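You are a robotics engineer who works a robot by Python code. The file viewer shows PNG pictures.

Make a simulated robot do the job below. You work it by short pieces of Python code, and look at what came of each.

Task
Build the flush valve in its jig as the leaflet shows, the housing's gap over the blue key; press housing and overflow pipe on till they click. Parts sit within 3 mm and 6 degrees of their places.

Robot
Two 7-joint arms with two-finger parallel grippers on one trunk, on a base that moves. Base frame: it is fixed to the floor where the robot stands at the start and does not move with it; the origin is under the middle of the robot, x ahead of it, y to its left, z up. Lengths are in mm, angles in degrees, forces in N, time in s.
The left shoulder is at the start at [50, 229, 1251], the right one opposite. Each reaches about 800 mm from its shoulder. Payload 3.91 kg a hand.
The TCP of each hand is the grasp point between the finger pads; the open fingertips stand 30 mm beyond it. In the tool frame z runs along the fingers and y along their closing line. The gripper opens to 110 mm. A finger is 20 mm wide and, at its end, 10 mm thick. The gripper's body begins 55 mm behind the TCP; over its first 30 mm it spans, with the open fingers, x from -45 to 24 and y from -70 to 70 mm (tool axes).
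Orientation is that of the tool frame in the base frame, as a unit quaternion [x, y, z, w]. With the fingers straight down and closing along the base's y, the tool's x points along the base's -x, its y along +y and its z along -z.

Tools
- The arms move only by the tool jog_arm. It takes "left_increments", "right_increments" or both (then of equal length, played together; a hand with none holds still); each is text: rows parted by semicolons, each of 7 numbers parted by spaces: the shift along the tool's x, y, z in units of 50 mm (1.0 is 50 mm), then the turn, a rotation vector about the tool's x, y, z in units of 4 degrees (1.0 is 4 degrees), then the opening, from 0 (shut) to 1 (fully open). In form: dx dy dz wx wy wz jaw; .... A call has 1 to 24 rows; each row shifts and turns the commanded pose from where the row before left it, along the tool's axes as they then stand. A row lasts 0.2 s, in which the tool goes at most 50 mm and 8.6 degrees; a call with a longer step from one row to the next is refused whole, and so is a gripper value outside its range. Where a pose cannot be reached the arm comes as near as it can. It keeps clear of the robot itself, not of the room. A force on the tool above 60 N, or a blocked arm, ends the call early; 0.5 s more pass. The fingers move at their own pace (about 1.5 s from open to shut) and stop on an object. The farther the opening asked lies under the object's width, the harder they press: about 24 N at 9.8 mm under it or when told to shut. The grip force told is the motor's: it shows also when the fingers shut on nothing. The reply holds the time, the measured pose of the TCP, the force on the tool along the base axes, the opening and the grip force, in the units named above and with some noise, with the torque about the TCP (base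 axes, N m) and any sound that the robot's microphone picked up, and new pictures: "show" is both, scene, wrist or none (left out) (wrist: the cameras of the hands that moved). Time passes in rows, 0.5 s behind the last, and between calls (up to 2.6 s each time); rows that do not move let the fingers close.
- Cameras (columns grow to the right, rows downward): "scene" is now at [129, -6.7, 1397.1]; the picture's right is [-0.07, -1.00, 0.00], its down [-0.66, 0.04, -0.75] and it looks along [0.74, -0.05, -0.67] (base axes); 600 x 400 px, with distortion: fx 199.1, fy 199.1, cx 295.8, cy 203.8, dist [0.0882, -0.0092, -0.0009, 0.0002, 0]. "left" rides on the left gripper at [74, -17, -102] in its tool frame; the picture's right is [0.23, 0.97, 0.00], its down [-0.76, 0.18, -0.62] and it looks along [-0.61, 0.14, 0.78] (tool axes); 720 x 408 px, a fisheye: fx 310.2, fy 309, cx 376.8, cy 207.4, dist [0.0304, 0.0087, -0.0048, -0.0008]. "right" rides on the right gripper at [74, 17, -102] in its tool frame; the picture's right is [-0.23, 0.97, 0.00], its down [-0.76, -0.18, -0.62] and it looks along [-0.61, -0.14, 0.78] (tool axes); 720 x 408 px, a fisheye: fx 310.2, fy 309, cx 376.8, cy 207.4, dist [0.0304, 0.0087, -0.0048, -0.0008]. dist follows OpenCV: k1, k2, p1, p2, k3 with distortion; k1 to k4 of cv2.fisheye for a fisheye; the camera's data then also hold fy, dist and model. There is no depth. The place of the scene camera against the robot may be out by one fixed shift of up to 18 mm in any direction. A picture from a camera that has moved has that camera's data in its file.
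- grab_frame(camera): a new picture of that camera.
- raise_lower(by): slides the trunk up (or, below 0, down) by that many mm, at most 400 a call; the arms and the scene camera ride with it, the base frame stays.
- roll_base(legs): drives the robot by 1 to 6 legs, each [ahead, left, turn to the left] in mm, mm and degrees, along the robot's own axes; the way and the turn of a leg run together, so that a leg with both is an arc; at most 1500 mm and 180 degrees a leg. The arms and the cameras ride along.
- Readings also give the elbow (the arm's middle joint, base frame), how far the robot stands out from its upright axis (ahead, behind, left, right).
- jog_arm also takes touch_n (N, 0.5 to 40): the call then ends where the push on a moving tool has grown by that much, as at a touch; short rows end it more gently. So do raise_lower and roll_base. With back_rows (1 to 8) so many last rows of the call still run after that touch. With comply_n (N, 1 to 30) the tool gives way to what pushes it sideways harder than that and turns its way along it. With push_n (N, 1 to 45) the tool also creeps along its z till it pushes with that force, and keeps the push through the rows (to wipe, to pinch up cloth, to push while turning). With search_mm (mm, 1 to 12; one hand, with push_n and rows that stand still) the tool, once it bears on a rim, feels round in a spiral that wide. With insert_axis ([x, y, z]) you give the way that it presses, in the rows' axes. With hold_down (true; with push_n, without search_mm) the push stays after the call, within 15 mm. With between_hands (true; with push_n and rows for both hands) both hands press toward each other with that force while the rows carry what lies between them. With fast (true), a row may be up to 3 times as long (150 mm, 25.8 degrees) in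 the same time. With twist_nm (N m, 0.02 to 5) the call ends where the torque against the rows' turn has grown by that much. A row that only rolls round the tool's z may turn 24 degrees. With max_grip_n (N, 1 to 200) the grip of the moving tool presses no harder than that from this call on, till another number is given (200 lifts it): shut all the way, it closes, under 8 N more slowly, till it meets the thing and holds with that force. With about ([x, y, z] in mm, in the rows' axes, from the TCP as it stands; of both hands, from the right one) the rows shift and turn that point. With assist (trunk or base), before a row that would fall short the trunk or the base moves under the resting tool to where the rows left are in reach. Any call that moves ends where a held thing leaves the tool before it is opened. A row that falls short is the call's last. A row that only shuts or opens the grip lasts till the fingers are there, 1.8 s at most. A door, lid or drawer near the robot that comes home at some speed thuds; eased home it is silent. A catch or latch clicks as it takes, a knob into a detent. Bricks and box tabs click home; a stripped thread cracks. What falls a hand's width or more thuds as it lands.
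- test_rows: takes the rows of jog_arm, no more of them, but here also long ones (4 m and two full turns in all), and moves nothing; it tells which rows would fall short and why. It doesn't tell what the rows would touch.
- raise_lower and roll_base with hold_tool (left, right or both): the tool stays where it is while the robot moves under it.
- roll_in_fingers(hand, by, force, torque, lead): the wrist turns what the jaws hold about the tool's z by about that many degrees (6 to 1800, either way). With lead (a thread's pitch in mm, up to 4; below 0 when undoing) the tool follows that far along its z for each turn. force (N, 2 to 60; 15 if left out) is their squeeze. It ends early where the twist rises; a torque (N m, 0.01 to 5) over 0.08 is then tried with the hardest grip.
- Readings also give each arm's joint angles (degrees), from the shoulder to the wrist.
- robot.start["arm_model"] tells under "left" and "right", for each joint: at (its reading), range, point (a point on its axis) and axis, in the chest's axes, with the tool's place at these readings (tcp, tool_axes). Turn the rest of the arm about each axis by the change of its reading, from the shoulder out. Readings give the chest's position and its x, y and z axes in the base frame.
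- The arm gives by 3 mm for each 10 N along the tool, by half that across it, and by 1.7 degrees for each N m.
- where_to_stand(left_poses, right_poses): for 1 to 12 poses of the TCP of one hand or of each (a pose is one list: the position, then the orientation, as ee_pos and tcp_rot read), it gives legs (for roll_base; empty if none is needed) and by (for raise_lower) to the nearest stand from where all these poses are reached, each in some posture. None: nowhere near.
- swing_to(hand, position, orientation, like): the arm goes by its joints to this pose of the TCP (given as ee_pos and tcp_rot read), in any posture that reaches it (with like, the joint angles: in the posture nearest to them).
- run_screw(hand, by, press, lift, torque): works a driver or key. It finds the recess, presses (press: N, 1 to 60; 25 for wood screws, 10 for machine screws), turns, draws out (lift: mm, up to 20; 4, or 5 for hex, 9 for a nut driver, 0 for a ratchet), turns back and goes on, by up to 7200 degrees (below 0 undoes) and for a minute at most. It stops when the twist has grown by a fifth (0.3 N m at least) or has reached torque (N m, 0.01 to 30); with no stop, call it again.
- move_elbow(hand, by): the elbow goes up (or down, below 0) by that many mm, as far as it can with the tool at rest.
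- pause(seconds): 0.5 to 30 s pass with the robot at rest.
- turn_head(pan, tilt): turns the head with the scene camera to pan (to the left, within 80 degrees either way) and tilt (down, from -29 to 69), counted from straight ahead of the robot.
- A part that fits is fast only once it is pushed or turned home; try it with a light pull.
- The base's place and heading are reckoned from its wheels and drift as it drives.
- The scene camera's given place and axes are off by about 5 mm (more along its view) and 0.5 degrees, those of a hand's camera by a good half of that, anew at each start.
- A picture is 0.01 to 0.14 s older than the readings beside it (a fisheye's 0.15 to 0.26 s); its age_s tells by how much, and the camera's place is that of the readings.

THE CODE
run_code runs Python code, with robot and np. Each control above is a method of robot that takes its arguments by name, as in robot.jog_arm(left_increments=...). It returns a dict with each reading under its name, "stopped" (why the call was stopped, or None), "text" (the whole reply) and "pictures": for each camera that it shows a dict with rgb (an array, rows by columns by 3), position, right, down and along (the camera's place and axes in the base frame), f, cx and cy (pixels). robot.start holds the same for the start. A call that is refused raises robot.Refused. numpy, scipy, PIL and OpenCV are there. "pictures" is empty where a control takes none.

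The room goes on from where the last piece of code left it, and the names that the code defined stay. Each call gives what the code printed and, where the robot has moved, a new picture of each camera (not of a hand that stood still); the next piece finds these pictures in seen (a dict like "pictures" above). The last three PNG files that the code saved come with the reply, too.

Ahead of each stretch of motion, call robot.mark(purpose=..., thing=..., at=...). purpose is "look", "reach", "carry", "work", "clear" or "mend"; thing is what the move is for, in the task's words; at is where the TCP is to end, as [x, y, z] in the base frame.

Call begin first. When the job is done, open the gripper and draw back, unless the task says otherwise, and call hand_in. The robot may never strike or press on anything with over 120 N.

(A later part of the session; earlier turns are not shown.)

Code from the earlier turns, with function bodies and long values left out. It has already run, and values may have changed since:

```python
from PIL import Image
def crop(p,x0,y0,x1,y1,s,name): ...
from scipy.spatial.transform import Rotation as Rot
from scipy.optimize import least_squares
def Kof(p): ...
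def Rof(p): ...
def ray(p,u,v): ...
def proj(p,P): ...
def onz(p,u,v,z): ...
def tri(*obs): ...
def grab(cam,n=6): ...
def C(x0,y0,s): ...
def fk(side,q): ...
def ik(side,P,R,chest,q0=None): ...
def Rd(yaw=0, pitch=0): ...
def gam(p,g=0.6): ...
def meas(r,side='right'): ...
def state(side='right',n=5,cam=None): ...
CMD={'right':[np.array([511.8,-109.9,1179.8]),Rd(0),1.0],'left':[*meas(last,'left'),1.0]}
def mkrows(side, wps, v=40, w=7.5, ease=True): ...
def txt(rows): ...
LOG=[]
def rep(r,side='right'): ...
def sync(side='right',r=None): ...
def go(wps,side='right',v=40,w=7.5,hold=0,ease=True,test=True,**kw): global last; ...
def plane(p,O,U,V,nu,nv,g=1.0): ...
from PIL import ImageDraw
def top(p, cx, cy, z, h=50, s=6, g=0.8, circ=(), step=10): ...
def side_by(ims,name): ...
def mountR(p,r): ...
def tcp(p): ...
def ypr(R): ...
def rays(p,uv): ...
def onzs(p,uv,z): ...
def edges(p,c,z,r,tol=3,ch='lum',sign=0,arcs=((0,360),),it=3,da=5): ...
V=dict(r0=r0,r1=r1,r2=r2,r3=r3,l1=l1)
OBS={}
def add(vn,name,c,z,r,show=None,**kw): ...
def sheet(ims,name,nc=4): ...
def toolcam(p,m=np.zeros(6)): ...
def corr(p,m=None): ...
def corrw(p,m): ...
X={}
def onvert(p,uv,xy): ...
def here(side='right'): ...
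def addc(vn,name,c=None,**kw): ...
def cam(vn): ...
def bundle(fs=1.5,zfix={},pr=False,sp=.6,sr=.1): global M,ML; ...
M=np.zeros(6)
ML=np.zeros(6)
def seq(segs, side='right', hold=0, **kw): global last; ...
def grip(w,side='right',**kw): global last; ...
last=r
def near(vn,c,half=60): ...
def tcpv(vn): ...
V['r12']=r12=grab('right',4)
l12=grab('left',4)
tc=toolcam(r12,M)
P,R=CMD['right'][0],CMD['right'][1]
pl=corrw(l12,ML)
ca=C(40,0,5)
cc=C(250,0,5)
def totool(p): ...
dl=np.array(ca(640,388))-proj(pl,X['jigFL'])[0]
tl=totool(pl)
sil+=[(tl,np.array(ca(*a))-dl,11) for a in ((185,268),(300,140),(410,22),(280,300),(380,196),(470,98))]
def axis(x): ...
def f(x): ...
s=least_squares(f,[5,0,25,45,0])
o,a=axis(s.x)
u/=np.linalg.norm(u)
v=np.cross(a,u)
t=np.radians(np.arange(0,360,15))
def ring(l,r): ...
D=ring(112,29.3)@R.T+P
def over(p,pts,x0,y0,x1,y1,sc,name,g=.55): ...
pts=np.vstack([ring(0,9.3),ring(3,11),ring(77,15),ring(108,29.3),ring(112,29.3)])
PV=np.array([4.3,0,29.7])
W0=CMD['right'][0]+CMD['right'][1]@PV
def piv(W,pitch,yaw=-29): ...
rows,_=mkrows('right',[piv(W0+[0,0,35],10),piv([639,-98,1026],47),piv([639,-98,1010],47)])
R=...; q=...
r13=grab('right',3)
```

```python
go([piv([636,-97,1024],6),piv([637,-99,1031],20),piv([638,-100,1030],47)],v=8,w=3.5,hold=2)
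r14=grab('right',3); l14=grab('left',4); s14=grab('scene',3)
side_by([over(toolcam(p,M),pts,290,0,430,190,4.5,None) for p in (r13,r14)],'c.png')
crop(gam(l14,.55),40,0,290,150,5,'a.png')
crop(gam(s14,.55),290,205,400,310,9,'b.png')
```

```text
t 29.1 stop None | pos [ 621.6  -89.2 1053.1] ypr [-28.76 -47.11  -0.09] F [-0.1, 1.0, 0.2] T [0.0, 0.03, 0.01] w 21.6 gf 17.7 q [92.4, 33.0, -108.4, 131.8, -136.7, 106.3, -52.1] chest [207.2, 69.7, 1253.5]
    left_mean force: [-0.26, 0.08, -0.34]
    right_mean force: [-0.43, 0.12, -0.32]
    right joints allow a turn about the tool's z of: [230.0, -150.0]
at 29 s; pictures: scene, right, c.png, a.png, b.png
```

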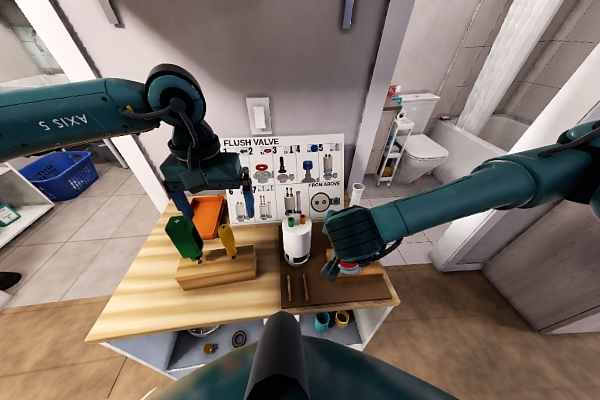

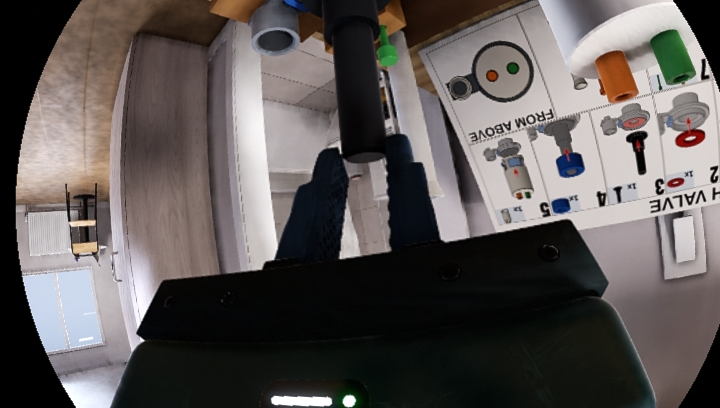

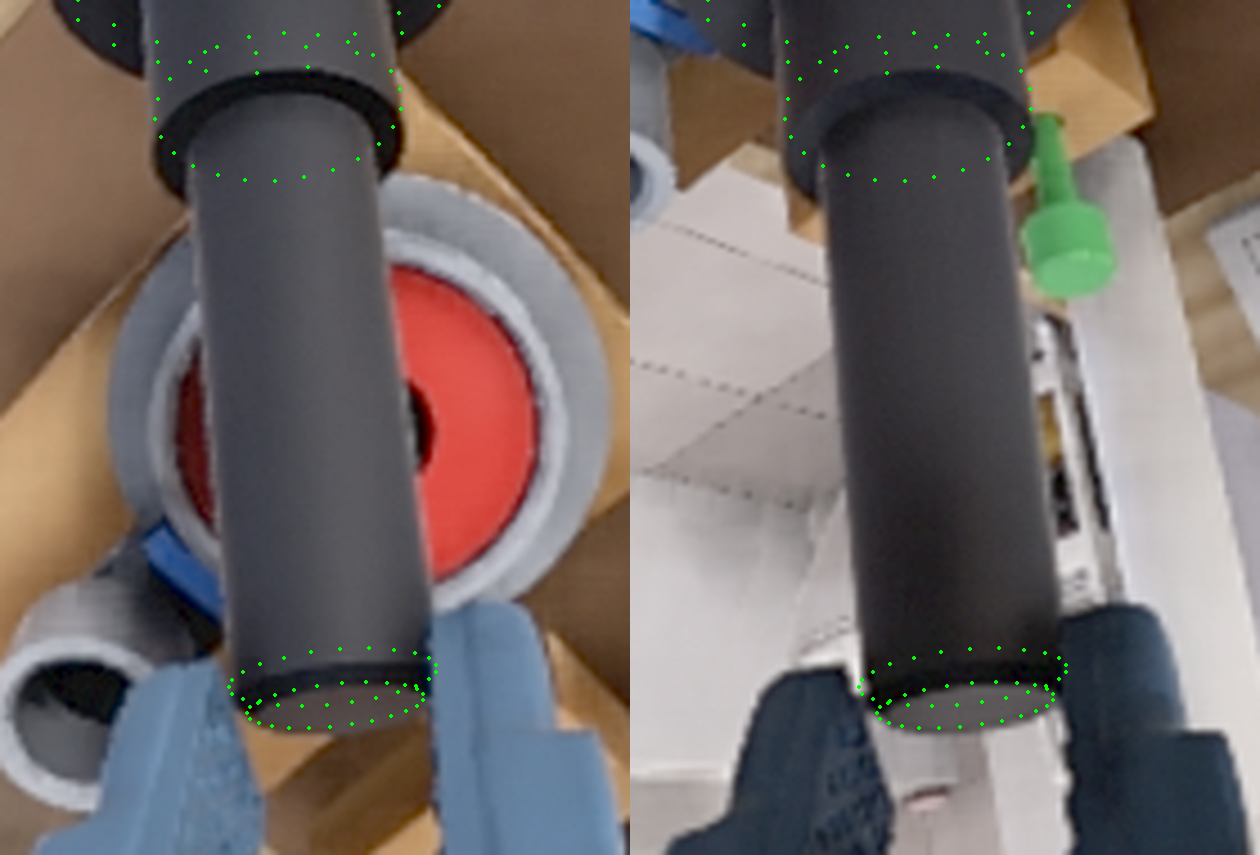

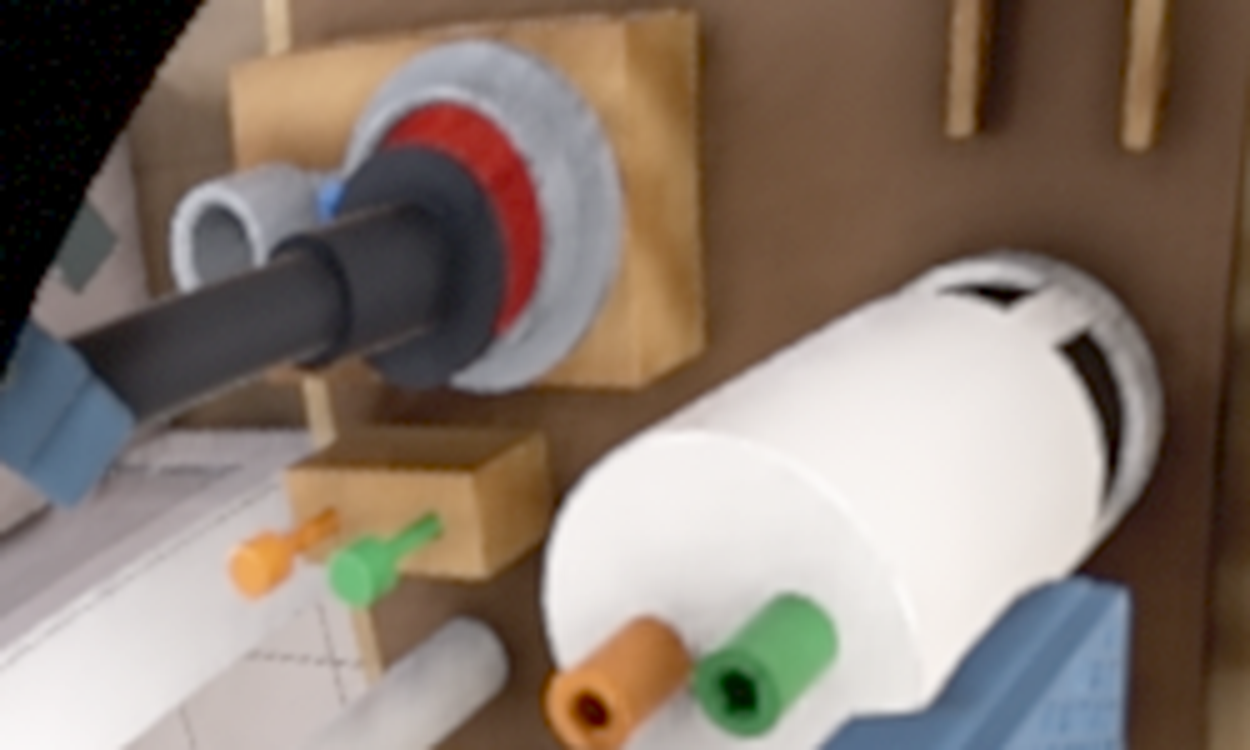

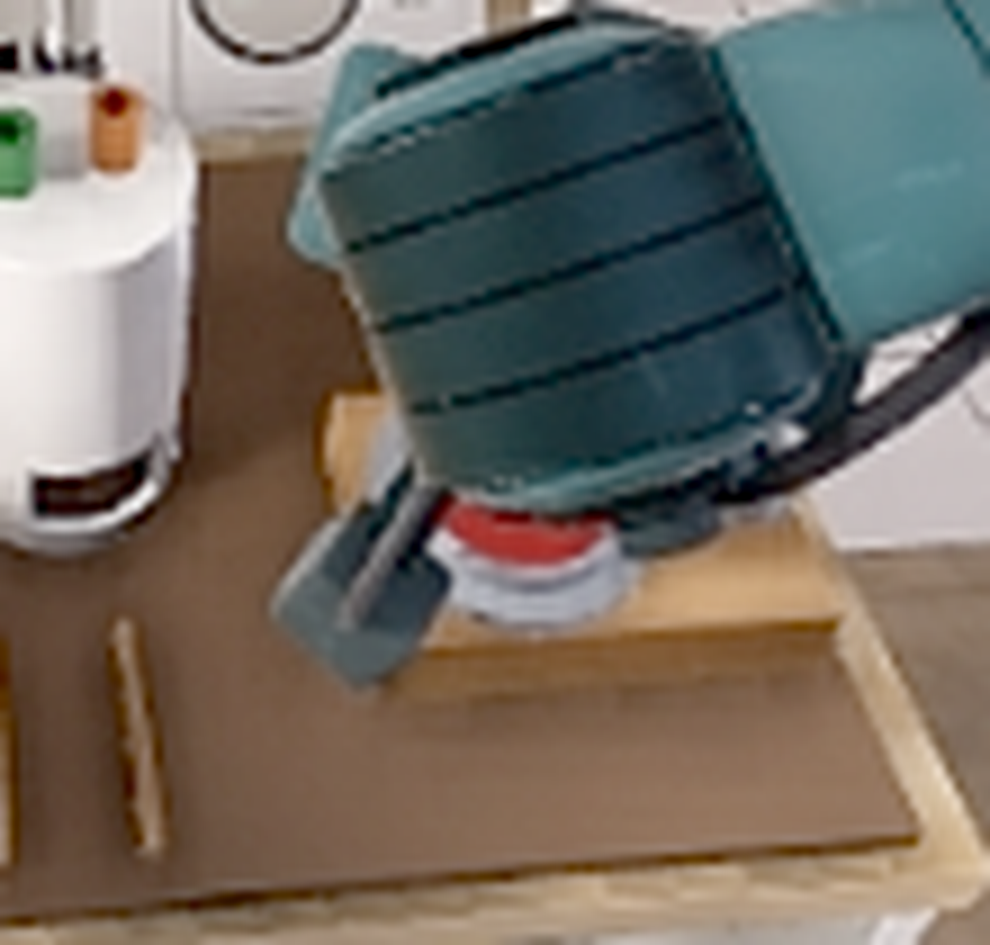

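```python
def regleft(p,extra=()):
    # register the resting left camera on the socket's and flange's circles
    q=corrw(p,ML); return q
pl=corrw(l14,ML)
e=edges(pl,X['sock_i'][:2],X['sock_i'][2],13.1,sign=1,arcs=((90,290),)); print('sock',e['c'],e['r'],X['sock_i'])
print(proj(pl,X['grod']),ca(356,576),proj(pl,X['jigFL']),ca(639,388),proj(pl,X['blkFL']),ca(488,578))
dl14=np.mean([np.array(ca(356,576))-proj(pl,X['grod'])[0],np.array(ca(639,388))-proj(pl,X['jigFL'])[0],np.array(ca(488,578))-proj(pl,X['blkFL'])[0]],0); print(dl14)
tl12=tl
P,R=CMD['right'][0],CMD['right'][1]; tl=totool(pl)
tc=toolcam(r14,M); cd=C(290,0,4.5)
sil=[(tc,cd(a-630,b),r_) for a,b,r_ in ((820,200,11),(840,440,11),(860,660,11),(1010,200,11),(1036,410,11),(1060,610,11),(783,110,15),(1028,100,15))]
sil+=[(tl,np.array(ca(*a))-dl14,r_) for a,r_ in (((80,336),11),((170,300),11),((260,268),11),((140,424),11),((220,390),11),((270,368),11),((330,222),15),((390,206),15))]
sil+=[(tl12,np.array(ca(*a))-dl,11) for a in ((185,268),(300,140),(410,22),(280,300),(380,196),(470,98))]
# points on circles: (cam, uv, which length, radius)
cir=[(tc,cd(a-630,b),'d',29.4) for a,b in ((686,8),(720,48),(770,75),(1040,48),(1075,12))]+[(tc,cd(a-630,b),'c',15) for a,b in ((830,90),(910,70),(985,84),(810,195),(1015,180))]
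cir+=[(tl,np.array(ca(*a))-dl14,'d',29.4) for a in ((350,182),(378,153),(375,366),(410,385))]+[(tl,np.array(ca(*a))-dl14,'b',29.4) for a in ((450,156),(490,205),(505,265),(497,330),(462,374))]
def f(x):
    o,a=axis(x); a=a/np.linalg.norm(a); r=[]
    for p,uv,rad in sil:
        d=ray(p,*uv); n=np.cross(d,a); r.append((abs((p['position']-o)@n)/np.linalg.norm(n)-rad)/(.25 if p is tc else .7))
    for p,uv,w,rad in cir:
        c=o+a*dict(c=x[5],d=x[6]-4,b=x[6])[w]; d=ray(p,*uv); Q=p['position']+d*((c-p['position'])@a)/(d@a); r.append((np.linalg.norm(Q-c)-rad)/(.5 if p is tc else .8))
    r+=list((proj(tc,o)[0]-cd(336,708))/.7); r.append((x[6]-112.5)/1)
    return r
s=least_squares(f,[2,0,28,47,3,73,112.5]); print(s.x,np.round(s.fun,1))
o,a=axis(s.x); a/=np.linalg.norm(a); print('top',P+R@o,'foot',P+R@(o+a*s.x[6]),'axis',R@a)
```

```text
sock [ 638.798 -167.32 ] 12.585083615612584 [ 640.536 -164.7    921.897   13.121]
[[110.503 116.243]] (110.7, 114.7) [[168.071  77.656]] (167.3, 77.1) [[138.192 115.435]] (137.1, 115.1)
[-0.555 -0.811]
[  1.645  -0.739  28.378  45.344   3.08   73.414 112.433] [ 1.6  0.2 -0.8  1.2  0.6  0.2  1.2  0.7 -1.6 -1.1 -0.9  0.1  0.4  0.   0.8  0.4  0.4 -0.   1.5 -2.3 -0.4 -1.5 -0.4 -0.  -0.1  1.2 -0.6  1.2  0.3
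 -0.5  0.2  1.  -2.5 -1.1 -2.  -0.6 -1.2 -1.4 -1.   0.1  0.2  0.2 -0.  -0.1]
top [ 638.38  -101.055 1032.843] foot [644.143 -97.352 920.618] axis [ 0.051  0.033 -0.998]
at 29 s; pictures: none, as the robot has not moved
```

```python
aw=R@a; ax=np.cross(aw,[0,0,-1]); Rn=Rot.from_rotvec(ax/np.linalg.norm(ax)*np.arcsin(np.linalg.norm(ax))).as_matrix()@R
FT=o+a*s.x[6]
go([(np.array([638.9,-97.9,911.5])-Rn@FT,Rn,None)],v=4,w=1.5,hold=2)
r15=grab('right',3); l15=grab('left',4)
pl=corrw(l15,ML)
def circ3(c,r,n=36): t=np.linspace(0,2*np.pi,n,endpoint=False); return np.c_[c[0]+r*np.cos(t),c[1]+r*np.sin(t),np.full(n,c[2])]
e=edges(pl,X['sock_i'][:2],X['sock_i'][2],13.1,sign=1,arcs=((90,290),)); print('sock',e['c'],e['r'],X['sock_i'])
e=edges(pl,X['fl_b'][:2],893.5,44,ch='cool',sign=-1,arcs=((20,200),)); print('fl',e['c'],e['r'],X['fl_b'])
pl2=dict(pl); pl2['cx']=pl['cx']+dl14[0]; pl2['cy']=pl['cy']+dl14[1]
over(pl2,np.vstack([circ3([638.9,-97.9,911.5],29.4),circ3([638.9,-97.9,915.5],29.4),circ3([638.9,-97.9,908],35.5),circ3([638.9,-97.9,950.5],15)]),60,0,190,100,9,'a.png')
```

```text
t 30.4 stop None | pos [ 622.3  -87.3 1045.5] ypr [-25.88 -45.48  -4.14] F [-0.2, 0.3, -0.5] T [0.02, 0.02, 0.02] w 21.6 gf 18.0 q [99.1, 29.3, -114.8, 129.7, -129.9, 101.4, -49.5] chest [207.8, 69.3, 1250.2]
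    left_mean force: [0.05, -0.76, 0.02]
    right_mean force: [0.24, -0.04, -0.45]
    right joints allow a turn about the tool's z of: [230.0, -140.0]
sock [ 638.955 -167.511] 12.59830829636023 [ 640.536 -164.7    921.897   13.121]
fl [637.415 -98.498] 43.67028562921341 [638.742 -97.76  896.988  44.031]
at 30 s; pictures: scene, right, a.png
```

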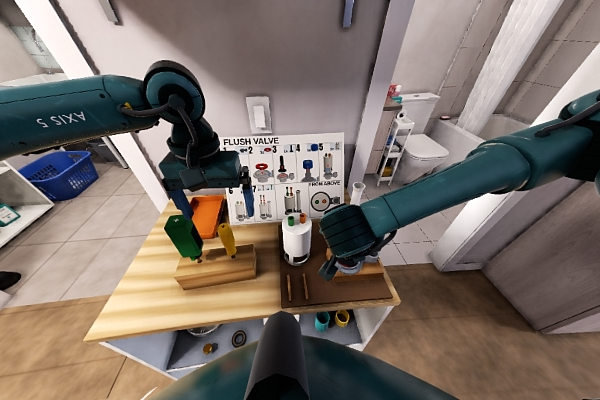

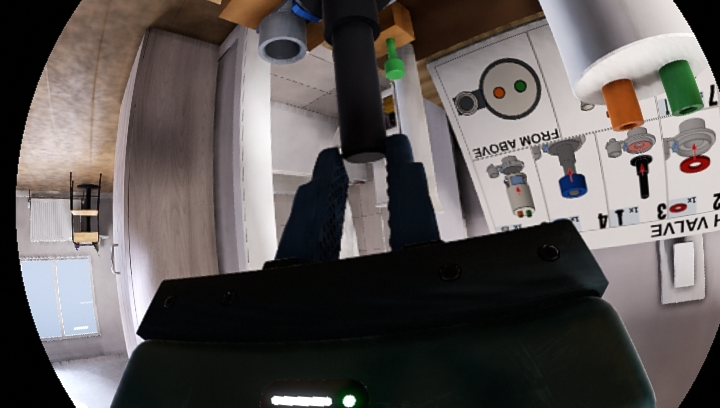

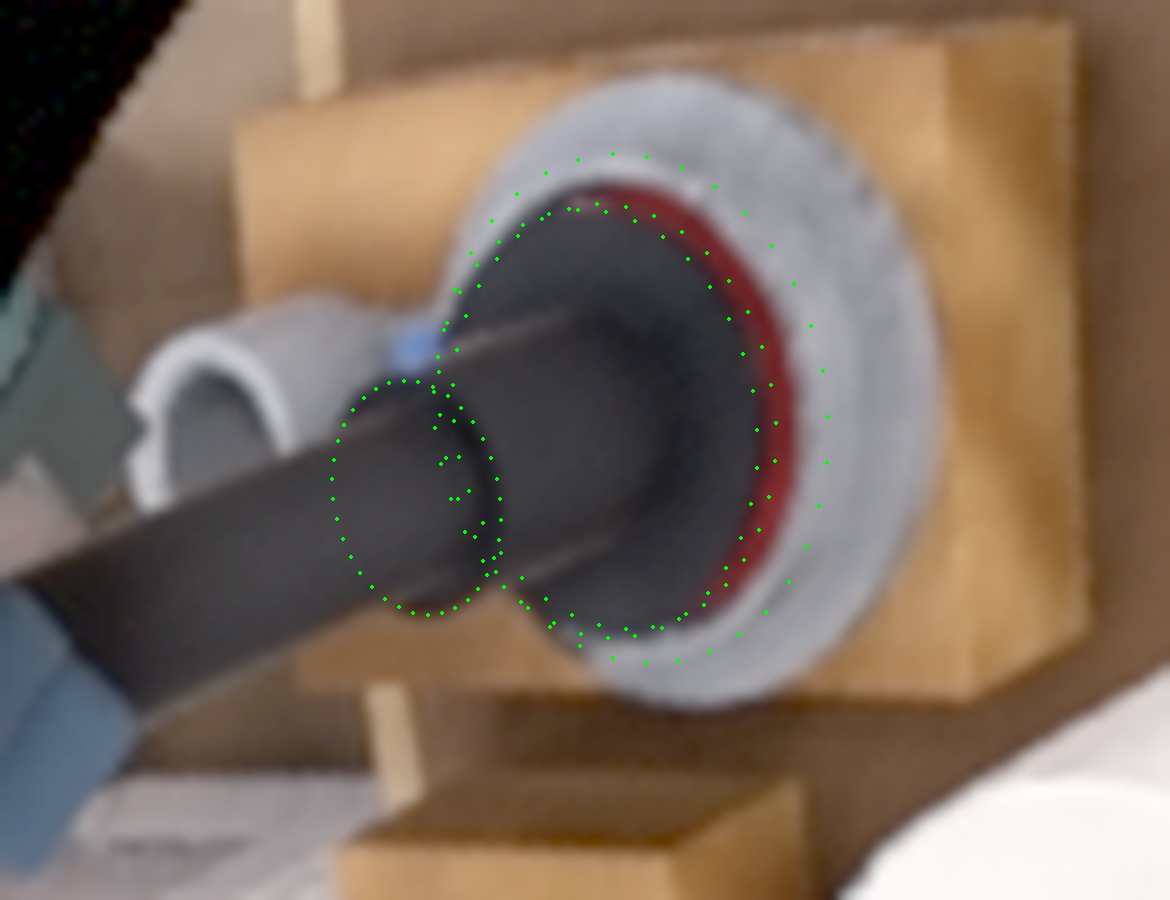

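```python
seq([(np.array([638.9,-97.3,906])-Rn@FT,None,None,2),(np.array([638.9,-97.3,901.5])-Rn@FT,None,None,.7)],touch_n=2,hold=2)
r16=grab('right',3); l16=grab('left',4)
pl=corrw(l16,ML);pl2=dict(pl); pl2['cx']=pl['cx']+dl14[0]; pl2['cy']=pl['cy']+dl14[1]
over(pl2,np.vstack([circ3([638.9,-97.9,907],29.4),circ3([638.9,-97.9,908],35.5),circ3([638.9,-97.9,942],15),circ3([638.9,-97.9,1000],11)]),50,0,190,100,9,'a.png')
side_by([over(toolcam(p,M),pts,290,0,430,190,4.5,None) for p in (r15,r16)],'c.png')
print(CMD['right'][0])
```

```text
t 32.2 stop stopped in row 7 (right hand): the force on the tool changed by as much as was asked; the commanded pose now lies on the row's line, as far along as the tool got | pos [ 621.1  -85.7 1039.7] ypr [-26.08 -45.35  -3.97] F [-0.3, -0.3, 0.3] T [-0.05, -0.03, 0.0] w 21.6 gf 18.0 q [98.3, 28.8, -115.4, 129.3, -130.8, 101.2, -48.9] chest [207.7, 69.4, 1250.2]
    right joints allow a turn about the tool's z of: [230.0, -140.0]
    stopped in row 7 (right hand): the force on the tool changed by as much as was asked; the commanded pose now lies on the row's line, as far along as the tool got
[ 623.154  -86.45  1034.98 ]
at 32 s; pictures: scene, right, a.png, c.png
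```

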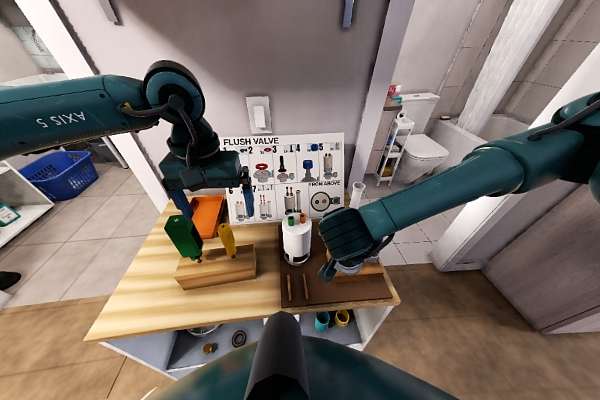

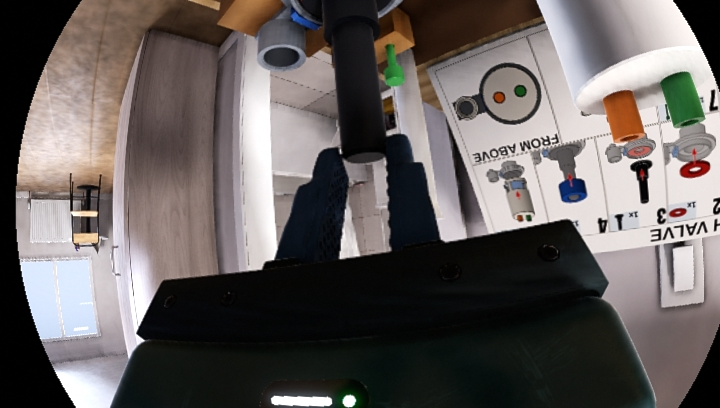

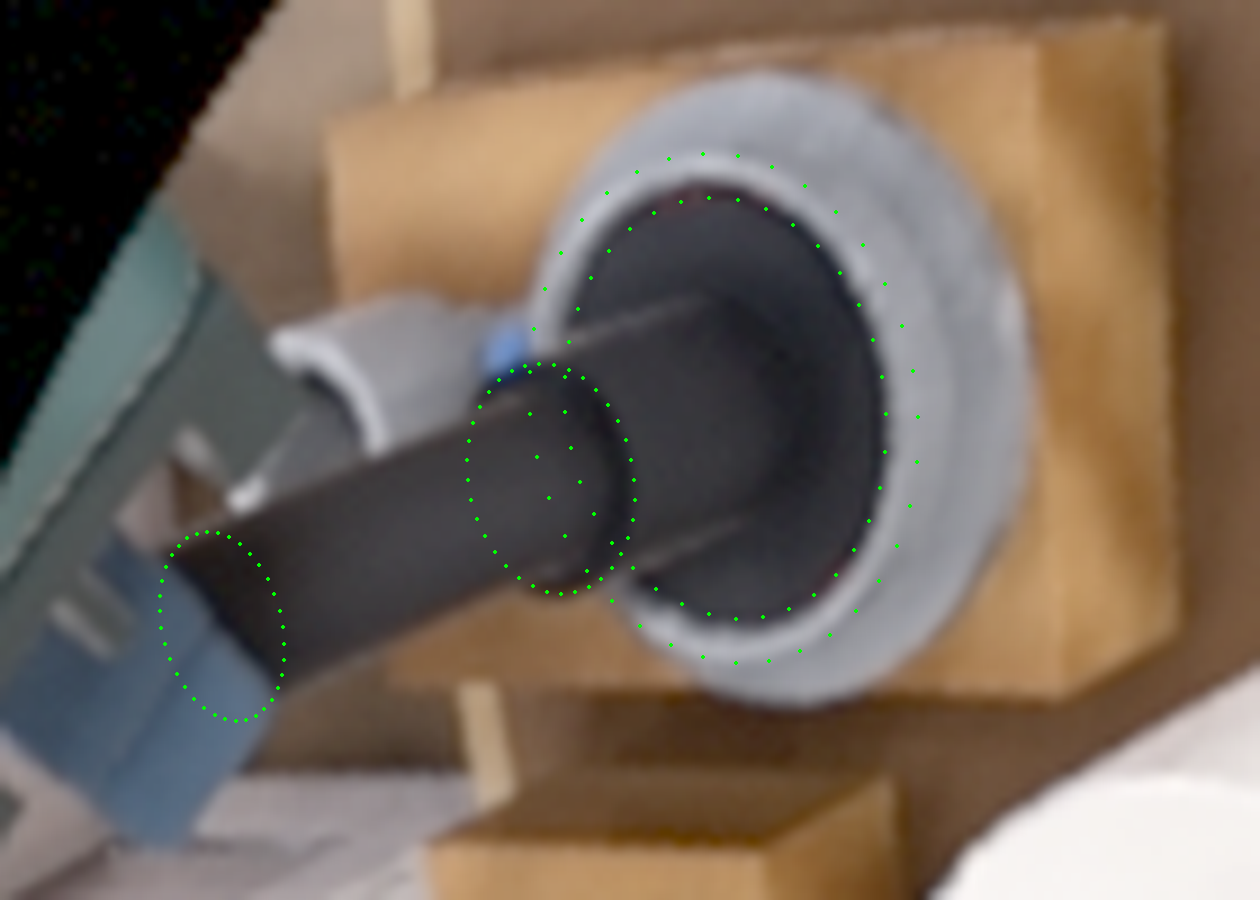

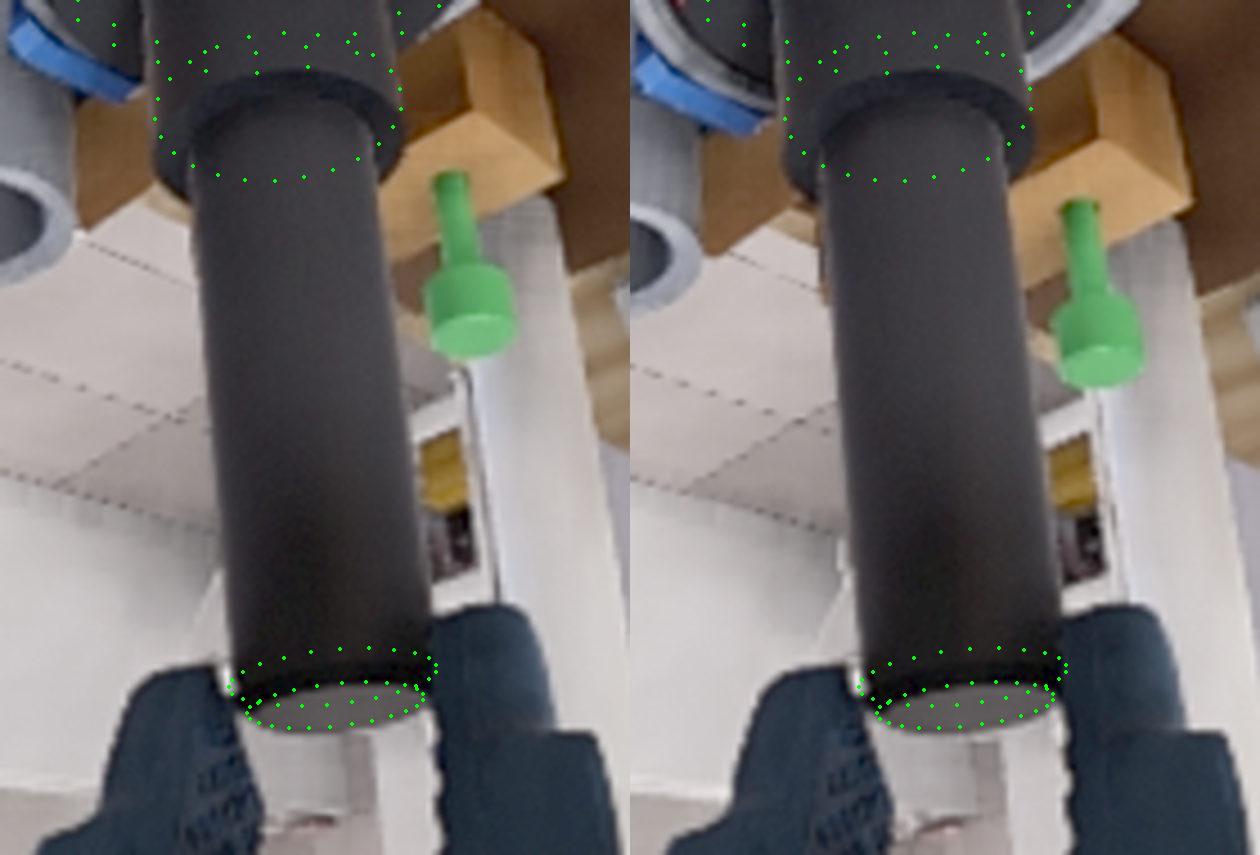

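```python
CMD['right'][0][2]=1039.3
robot.mark(purpose="clear",thing="black piston",at=[623,-86,1070])
grip(48)
robot.mark(purpose="reach",thing="blue float",at=[779,45,899])
go([([622,-85,1075],Rd(-27,41),58),([670,-45,1100],Rd(-29,24),70),([755,25,1085],Rd(-29,3),72),([779,45,1040],Rd(-29),72),([779,45,985],Rd(-29),72)],v=38,hold=2)
here()
V['r17']=r17=grab('right',4); l17=grab('left',4)
crop(gam(r17,.8),180,0,560,260,3.4,'a.png')
pl=corrw(l17,ML);pl2=dict(pl); pl2['cx']=pl['cx']+dl14[0]; pl2['cy']=pl['cy']+dl14[1]
over(pl2,np.vstack([circ3([638.9,-97.9,907],29.4),circ3([638.9,-97.9,908],35.5),circ3([638.9,-97.9,942],15),circ3([638.9,-97.9,1015.5],9.3)]),30,0,190,110,8,'b.png')
```

```text
t 33.0 stop None | pos [ 621.1  -85.7 1039.7] ypr [-26.08 -45.35  -3.97] F [-0.8, -0.1, -0.2] T [0.01, 0.01, 0.02] w 47.5 gf 0.1 q [98.3, 28.8, -115.4, 129.3, -130.8, 101.2, -48.9] chest [207.7, 69.4, 1250.2]
    left_mean force: [-0.16, 0.14, -0.08]
    right_mean force: [0.1, -0.05, -0.11]
    right joints allow a turn about the tool's z of: [230.0, -140.0]
t 35.9 stop None | pos [777.3  45.6 985.7] ypr [-28.96   0.03   0.11] F [-0.2, 0.0, -0.4] T [-0.01, 0.02, 0.0] w 70.4 gf 0.1 q [84.8, 5.1, -96.3, 53.7, -90.2, 81.3, -102.0] chest [207.7, 69.3, 1250.2]
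    left_mean force: [0.0, -0.23, -0.29]
    right_mean force: [0.05, 0.25, -0.26]
    right joints allow a turn about the tool's z of: [270.0, -70.0]
tcp(cam) [776.94  44.94 987.39] [-29.04  -0.01   0.09] cmd [779.  45. 985.] [-29.   0.   0.]
at 36 s; pictures: scene, right, a.png, b.png
```

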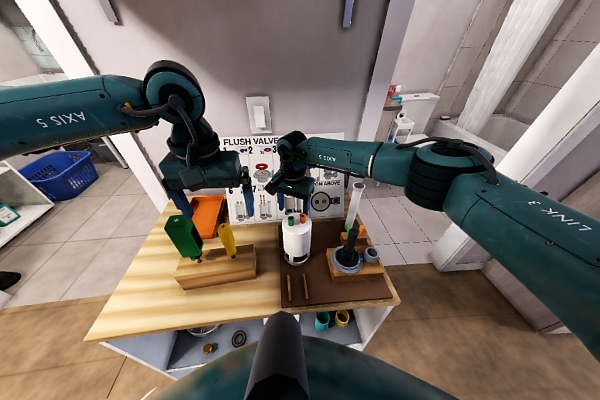

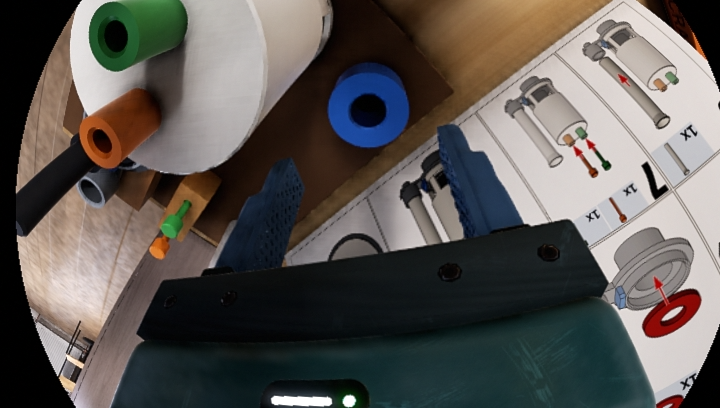

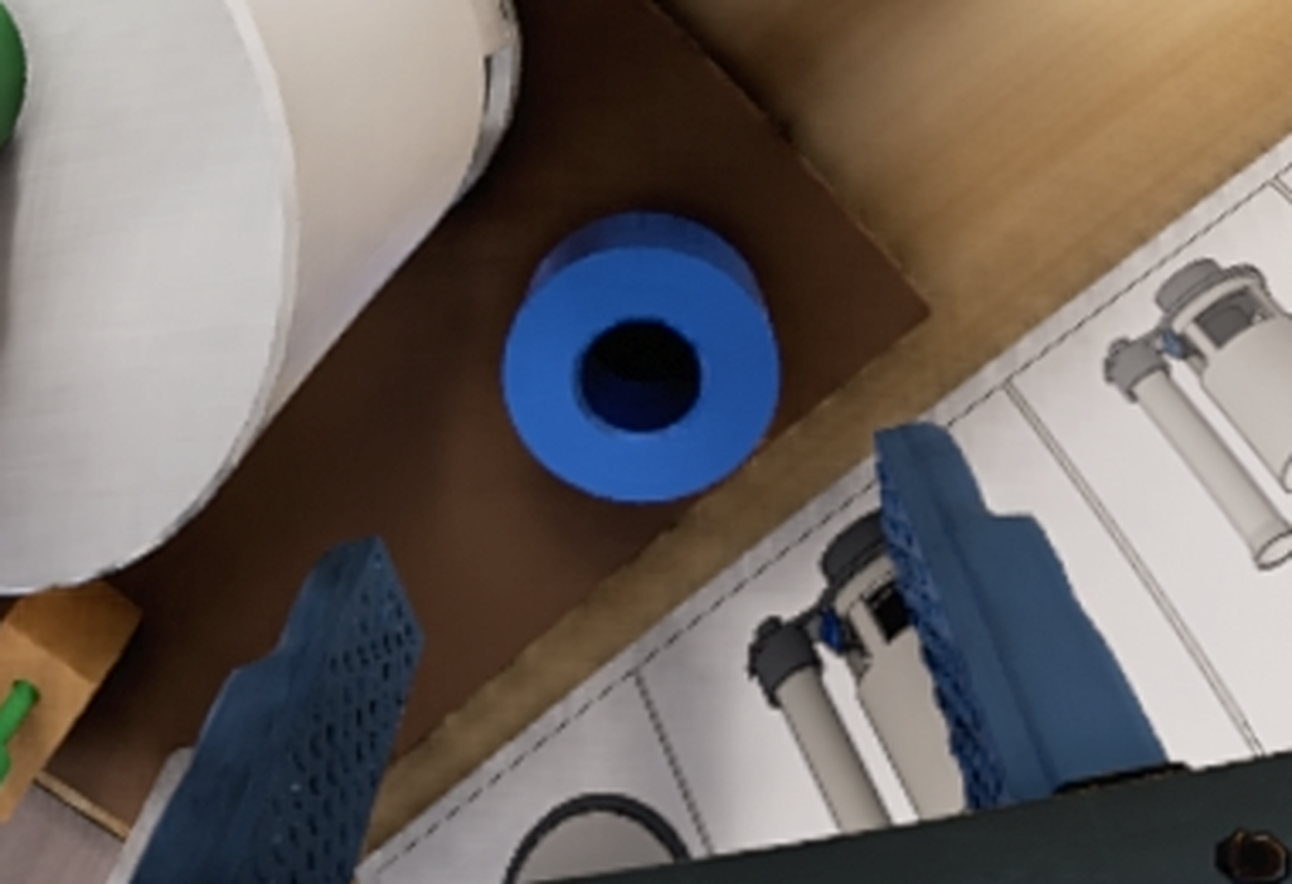

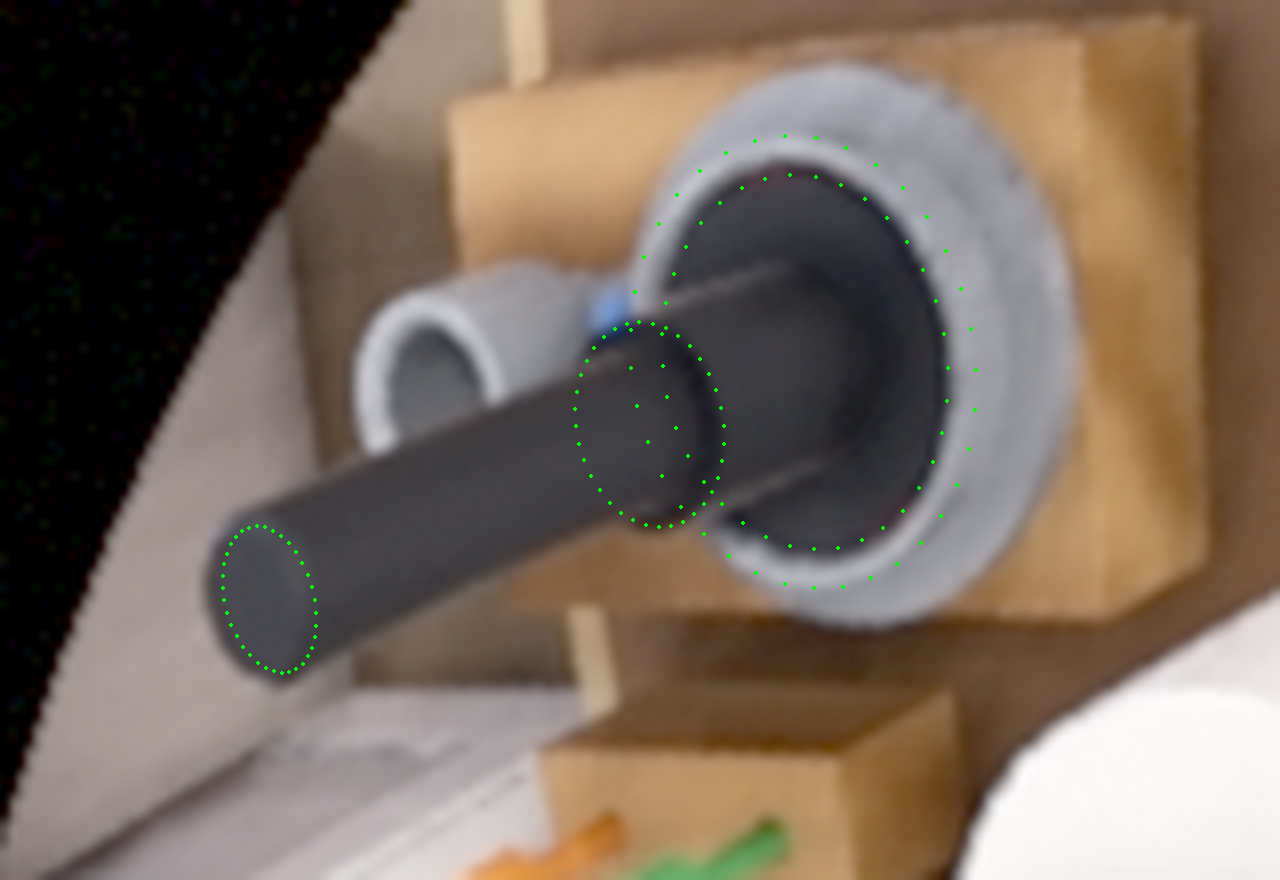

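```python
p=cam('r17'); ims=[]
for z in (890,892,894):
    e=edges(p,[777,44],z,27,ch='blue',sign=-1,tol=4,arcs=((-130,70),)); print(z,e['c'],e['r'],e['rms'])
e=edges(p,[777,44],860,27,ch='blue',sign=-1,tol=3,arcs=((100,200),)); print('bottom',e['c'],e['r'],e['rms'])
ims.append(addc('r17','float_o',[777,44,892,27],ch='blue',sign=-1,tol=4,arcs=((-130,70),)))
ims.append(addc('r2','float_o',[777,44,892,27],ch='blue',sign=-1,tol=4,arcs=((-70,55),)))
e=edges(p,OBS['r17','float_o']['c'],892,12,ch='blue',sign=1); print('hole',e['c'],e['r'],e['rms'])
V['r12']=r12
ims.append(addc('r17','h_top',[688.5,38.5,1004,38.5],sign=-1,tol=3,arcs=((-75,-25),(190,230))))
ims.append(addc('r12','h_top',[688.5,38.5,1004,38.5],sign=0,tol=3,arcs=((-75,-10),(110,250))))
ims.append(addc('r17','osock',[693.2,23.2,1024.4,8],ch='orange',sign=-1,tol=2,arcs=((130,310),)))
ims.append(addc('r12','osock',[693.2,23.2,1024.4,8],ch='orange',sign=-1,tol=2,arcs=((-55,115),)))
ims.append(addc('r17','gsock',[684,54,1024.4,8],ch='green',sign=-1,tol=2,arcs=((120,300),)))
ims.append(addc('r12','gsock',[684,54,1024.4,8],ch='green',sign=-1,tol=2,arcs=((-40,125),)))
sheet(ims,'a.png')
side_by([top(cam(v),688.5,38.5,1024.4,35,9) for v in ('r17','r12')],'b.png')
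```

```text
890 [777.892  42.808] 27.457070520281082 0.06425722755450497
892 [777.37   43.363] 27.17340959145757 0.06473135272048036
894 [776.818  43.929] 26.902700514835146 0.0625283841259276
bottom [777.777  43.007] 27.52184203734329 0.06708535132156833
r17 float_o [777.37   43.363] 27.17 0.06 (40, 40)
r2 float_o [777.955  46.18 ] 27.41 0.07 (25, 25)
hole [776.791  43.624] 12.001802479555304 0.2564530570723902
r17 h_top [688.089  37.949] 38.95 0.1 (18, 18)
r12 h_top [686.772  37.191] 38.56 0.16 (40, 41)
r17 osock [691.117  20.673] 9.04 0.17 (35, 36)
r12 osock [692.705  23.587] 8.46 0.07 (34, 34)
r17 gsock [682.74   52.416] 8.73 0.03 (36, 36)
r12 gsock [685.013  54.632] 8.18 0.13 (33, 33)
at 36 s; pictures: a.png, b.png
```

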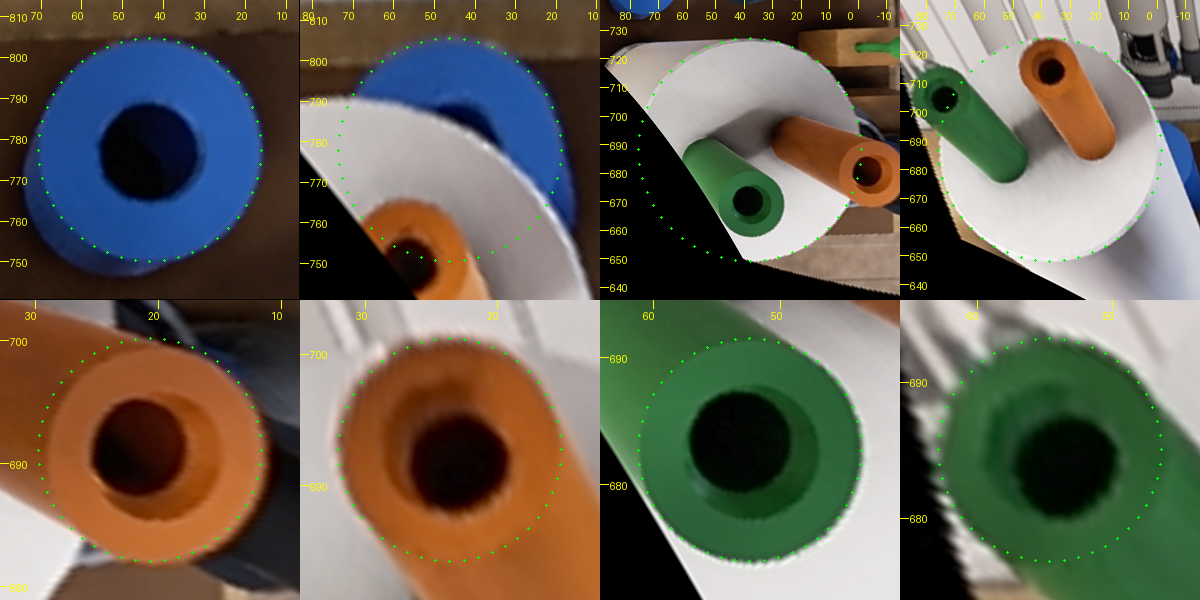

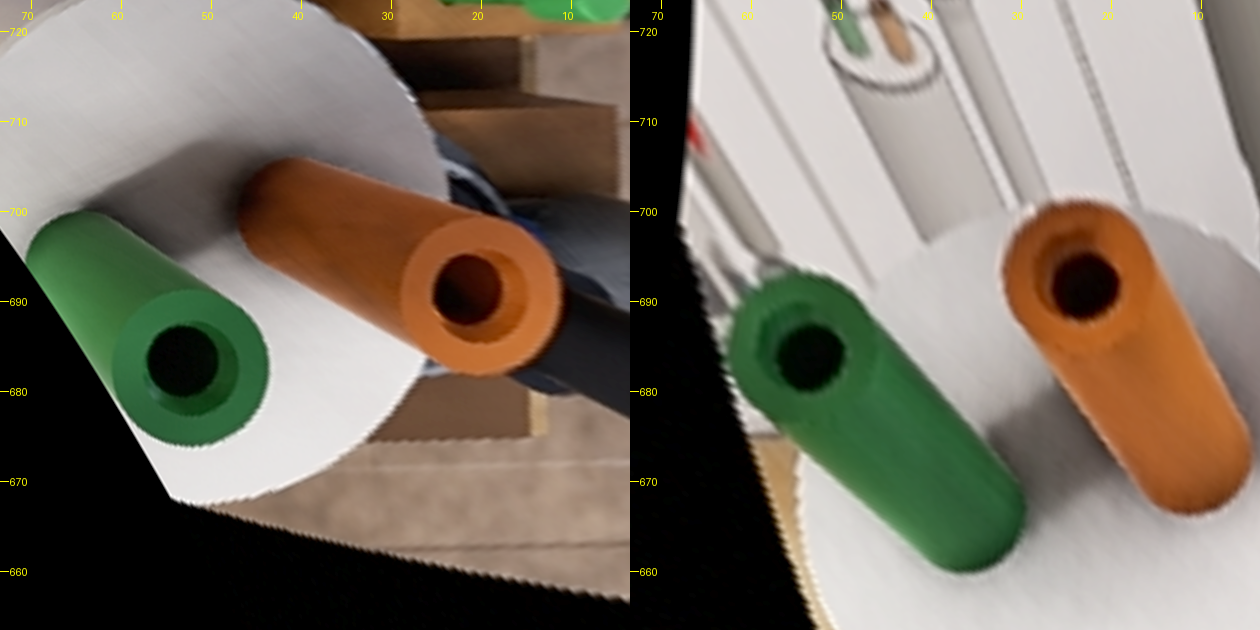

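```python
go([([779.6,43.3,950],None,70)],v=20)
seq([([779.6,43.3,898],None,68,5)],touch_n=3,hold=2)
here()
r18=grab('right',3)
tc=toolcam(r18,M)
for z in (8,10):
    e=edges(tc,[0,0],z,27.5,ch='blue',sign=-1,tol=3,arcs=((130,220),)); e2=edges(tc,[0,0],z+30,27.5,ch='blue',sign=-1,tol=3,arcs=((-45,65),)); print(z,e['c'],e['r'],e['rms'],e2['c'],e2['r'],e2['rms'])
crop(gam(r18,.7),230,40,520,280,4,'a.png')
```

```text
t 36.9 stop None | pos [776.3  43.  949.3] ypr [-28.96   0.03   0.11] F [0.1, -0.2, -0.7] T [0.0, 0.0, 0.01] w 70.4 gf 0.1 q [81.4, 3.9, -97.5, 50.8, -91.6, 78.2, -103.3] chest [207.7, 69.4, 1250.2]
    right joints allow a turn about the tool's z of: [270.0, -60.0]
t 39.7 stop None | pos [778.   44.6 897.5] ypr [-28.96   0.03   0.11] F [-0.3, -0.2, 0.8] T [0.02, -0.01, 0.04] w 67.7 gf 0.1 q [76.1, 0.5, -99.0, 43.2, -93.1, 73.6, -106.7] chest [207.7, 69.4, 1250.2]
    left_mean force: [-0.2, -0.42, -0.43]
    right_mean force: [-0.01, -0.12, 0.0]
    right joints allow a turn about the tool's z of: [280.0, -60.0]
tcp(cam) [779.45  45.34 898.99] [-29.11   0.07   0.08] cmd [779.6  43.3 898. ] [-29.   0.   0.]
8 [ 1.271 -1.055] 27.169401688745438 0.0788183962651347 [ 2.35  -0.641] 26.708655591186538 0.0533217711784633
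10 [ 0.067 -1.504] 27.740375324708427 0.08440872877442049 [ 1.292 -0.963] 27.143581523829774 0.06726646988095082
at 40 s; pictures: scene, right, a.png
```

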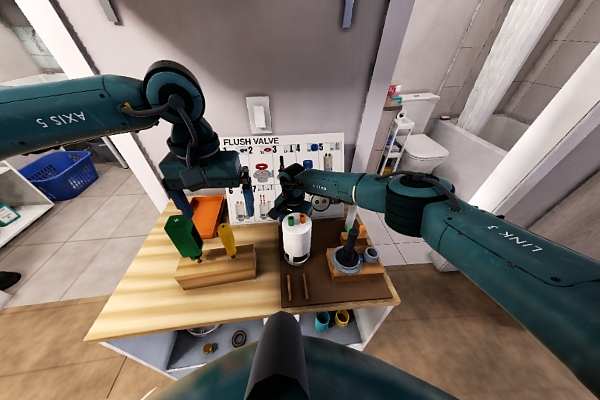

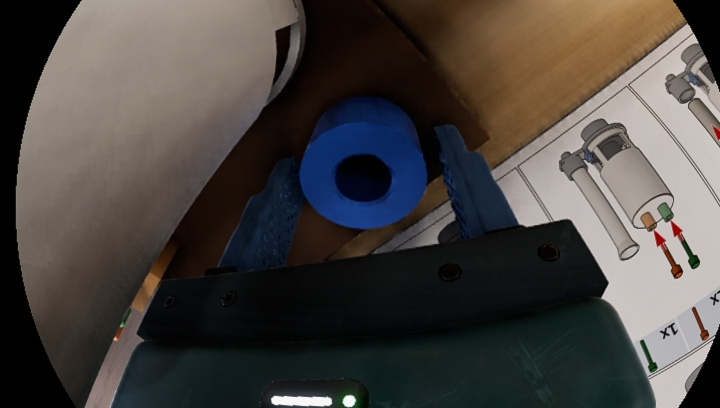

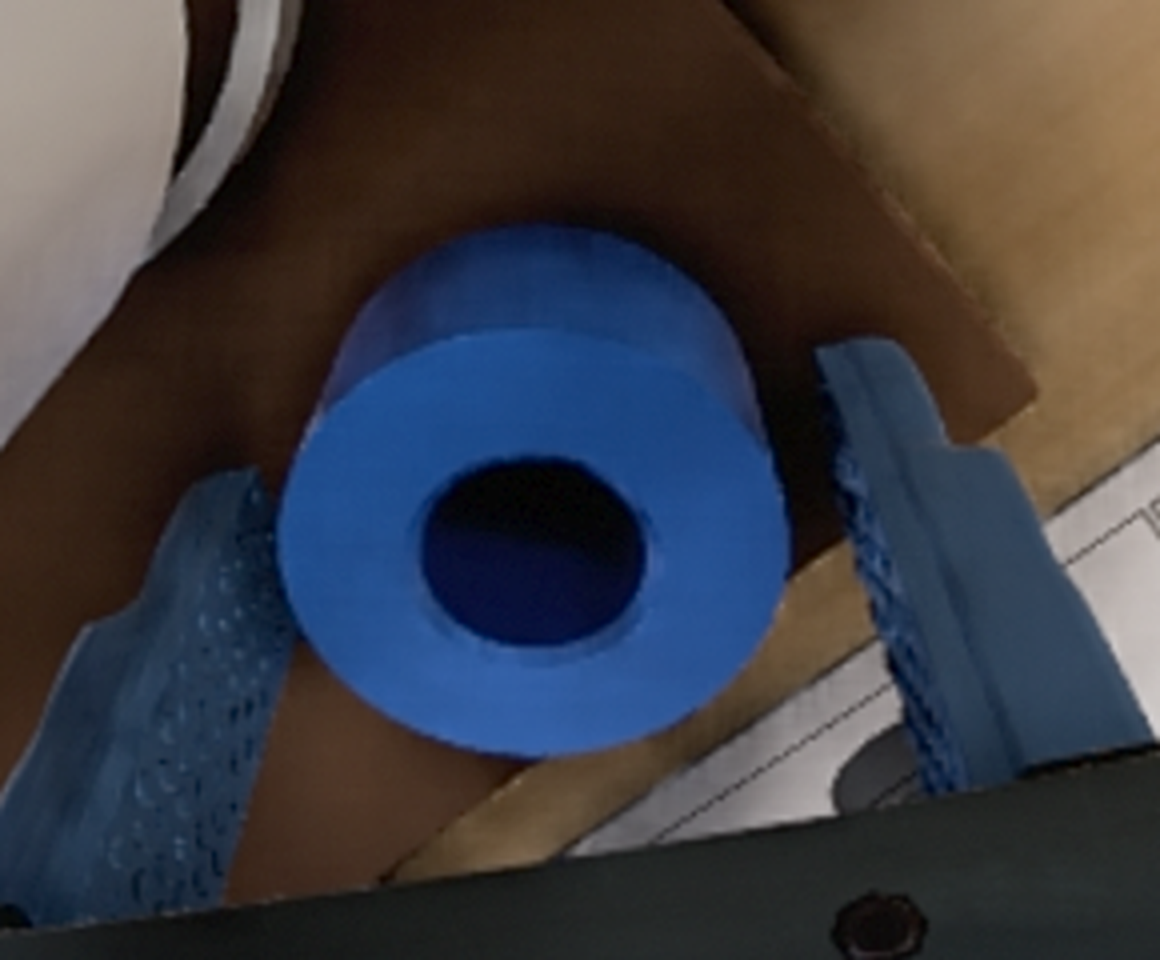

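```python
def grip(w,side='right',hold=0,**kw):
    global last
    r=robot.jog_arm(**{side+'_increments':'; '.join(['0 0 0 0 0 0 %.5f'%(w/110)]*(1+hold))},**kw); CMD[side][2]=w/110; last=r; LOG.append(r); rep(r,side); return r
grip(40,hold=2,max_grip_n=200)
ra=grab('right',3)
robot.mark(purpose="carry",thing="blue float",at=[639,-99,981])
go([([779.6,43.3,930],None,None)],v=12,hold=2)
rb=grab('right',3)
for p in (ra,rb):
    tc=toolcam(p,M); z=9
    e=edges(tc,[0,0],z,27.5,ch='blue',sign=-1,tol=3,arcs=((140,220),)); e2=edges(tc,[0,0],z+30,27.5,ch='blue',sign=-1,tol=3,arcs=((-40,60),)); print(z,e['c'],e['r'],e['rms'],e2['c'],e2['r'],e2['rms'])
side_by([over(toolcam(p,M),np.vstack([circ3([.5,0,9],27.5),circ3([.5,0,39],27.5)]),270,70,460,250,3.5,None,.7) for p in (ra,rb)],'a.png')
```

```text
t 40.9 stop None | pos [778.1  44.5 897.4] ypr [-28.96   0.03   0.11] F [-0.1, -0.5, -0.5] T [0.01, 0.03, -0.02] w 52.1 gf 23.5 q [76.1, 0.6, -99.0, 43.2, -93.1, 73.6, -106.7] chest [207.8, 69.4, 1250.2]
    left_mean force: [-0.02, 0.1, 0.09]
    right_mean force: [-0.06, 0.45, 0.21]
    right joints allow a turn about the tool's z of: [280.0, -60.0]
t 42.4 stop None | pos [780.2  44.4 929.2] ypr [-28.96   0.03   0.11] F [-0.1, -0.5, 0.1] T [0.01, 0.0, 0.01] w 52.1 gf 23.9 q [79.3, 2.7, -98.1, 48.0, -92.3, 76.4, -104.6] chest [207.7, 69.4, 1250.2]
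    left_mean force: [-0.34, -0.27, 0.06]
    right_mean force: [0.01, -0.08, -0.37]
    right joints allow a turn about the tool's z of: [270.0, -60.0]
9 [ 0.173 -1.178] 27.483047760533537 0.06322847470762619 [ 1.179 -0.707] 27.166362567728928 0.0658579693815193
9 [-0.008 -1.198] 27.17817464067106 0.03734063634623272 [ 1.285 -0.624] 27.128566840783915 0.0483973651989487
at 42 s; pictures: scene, right, a.png
```

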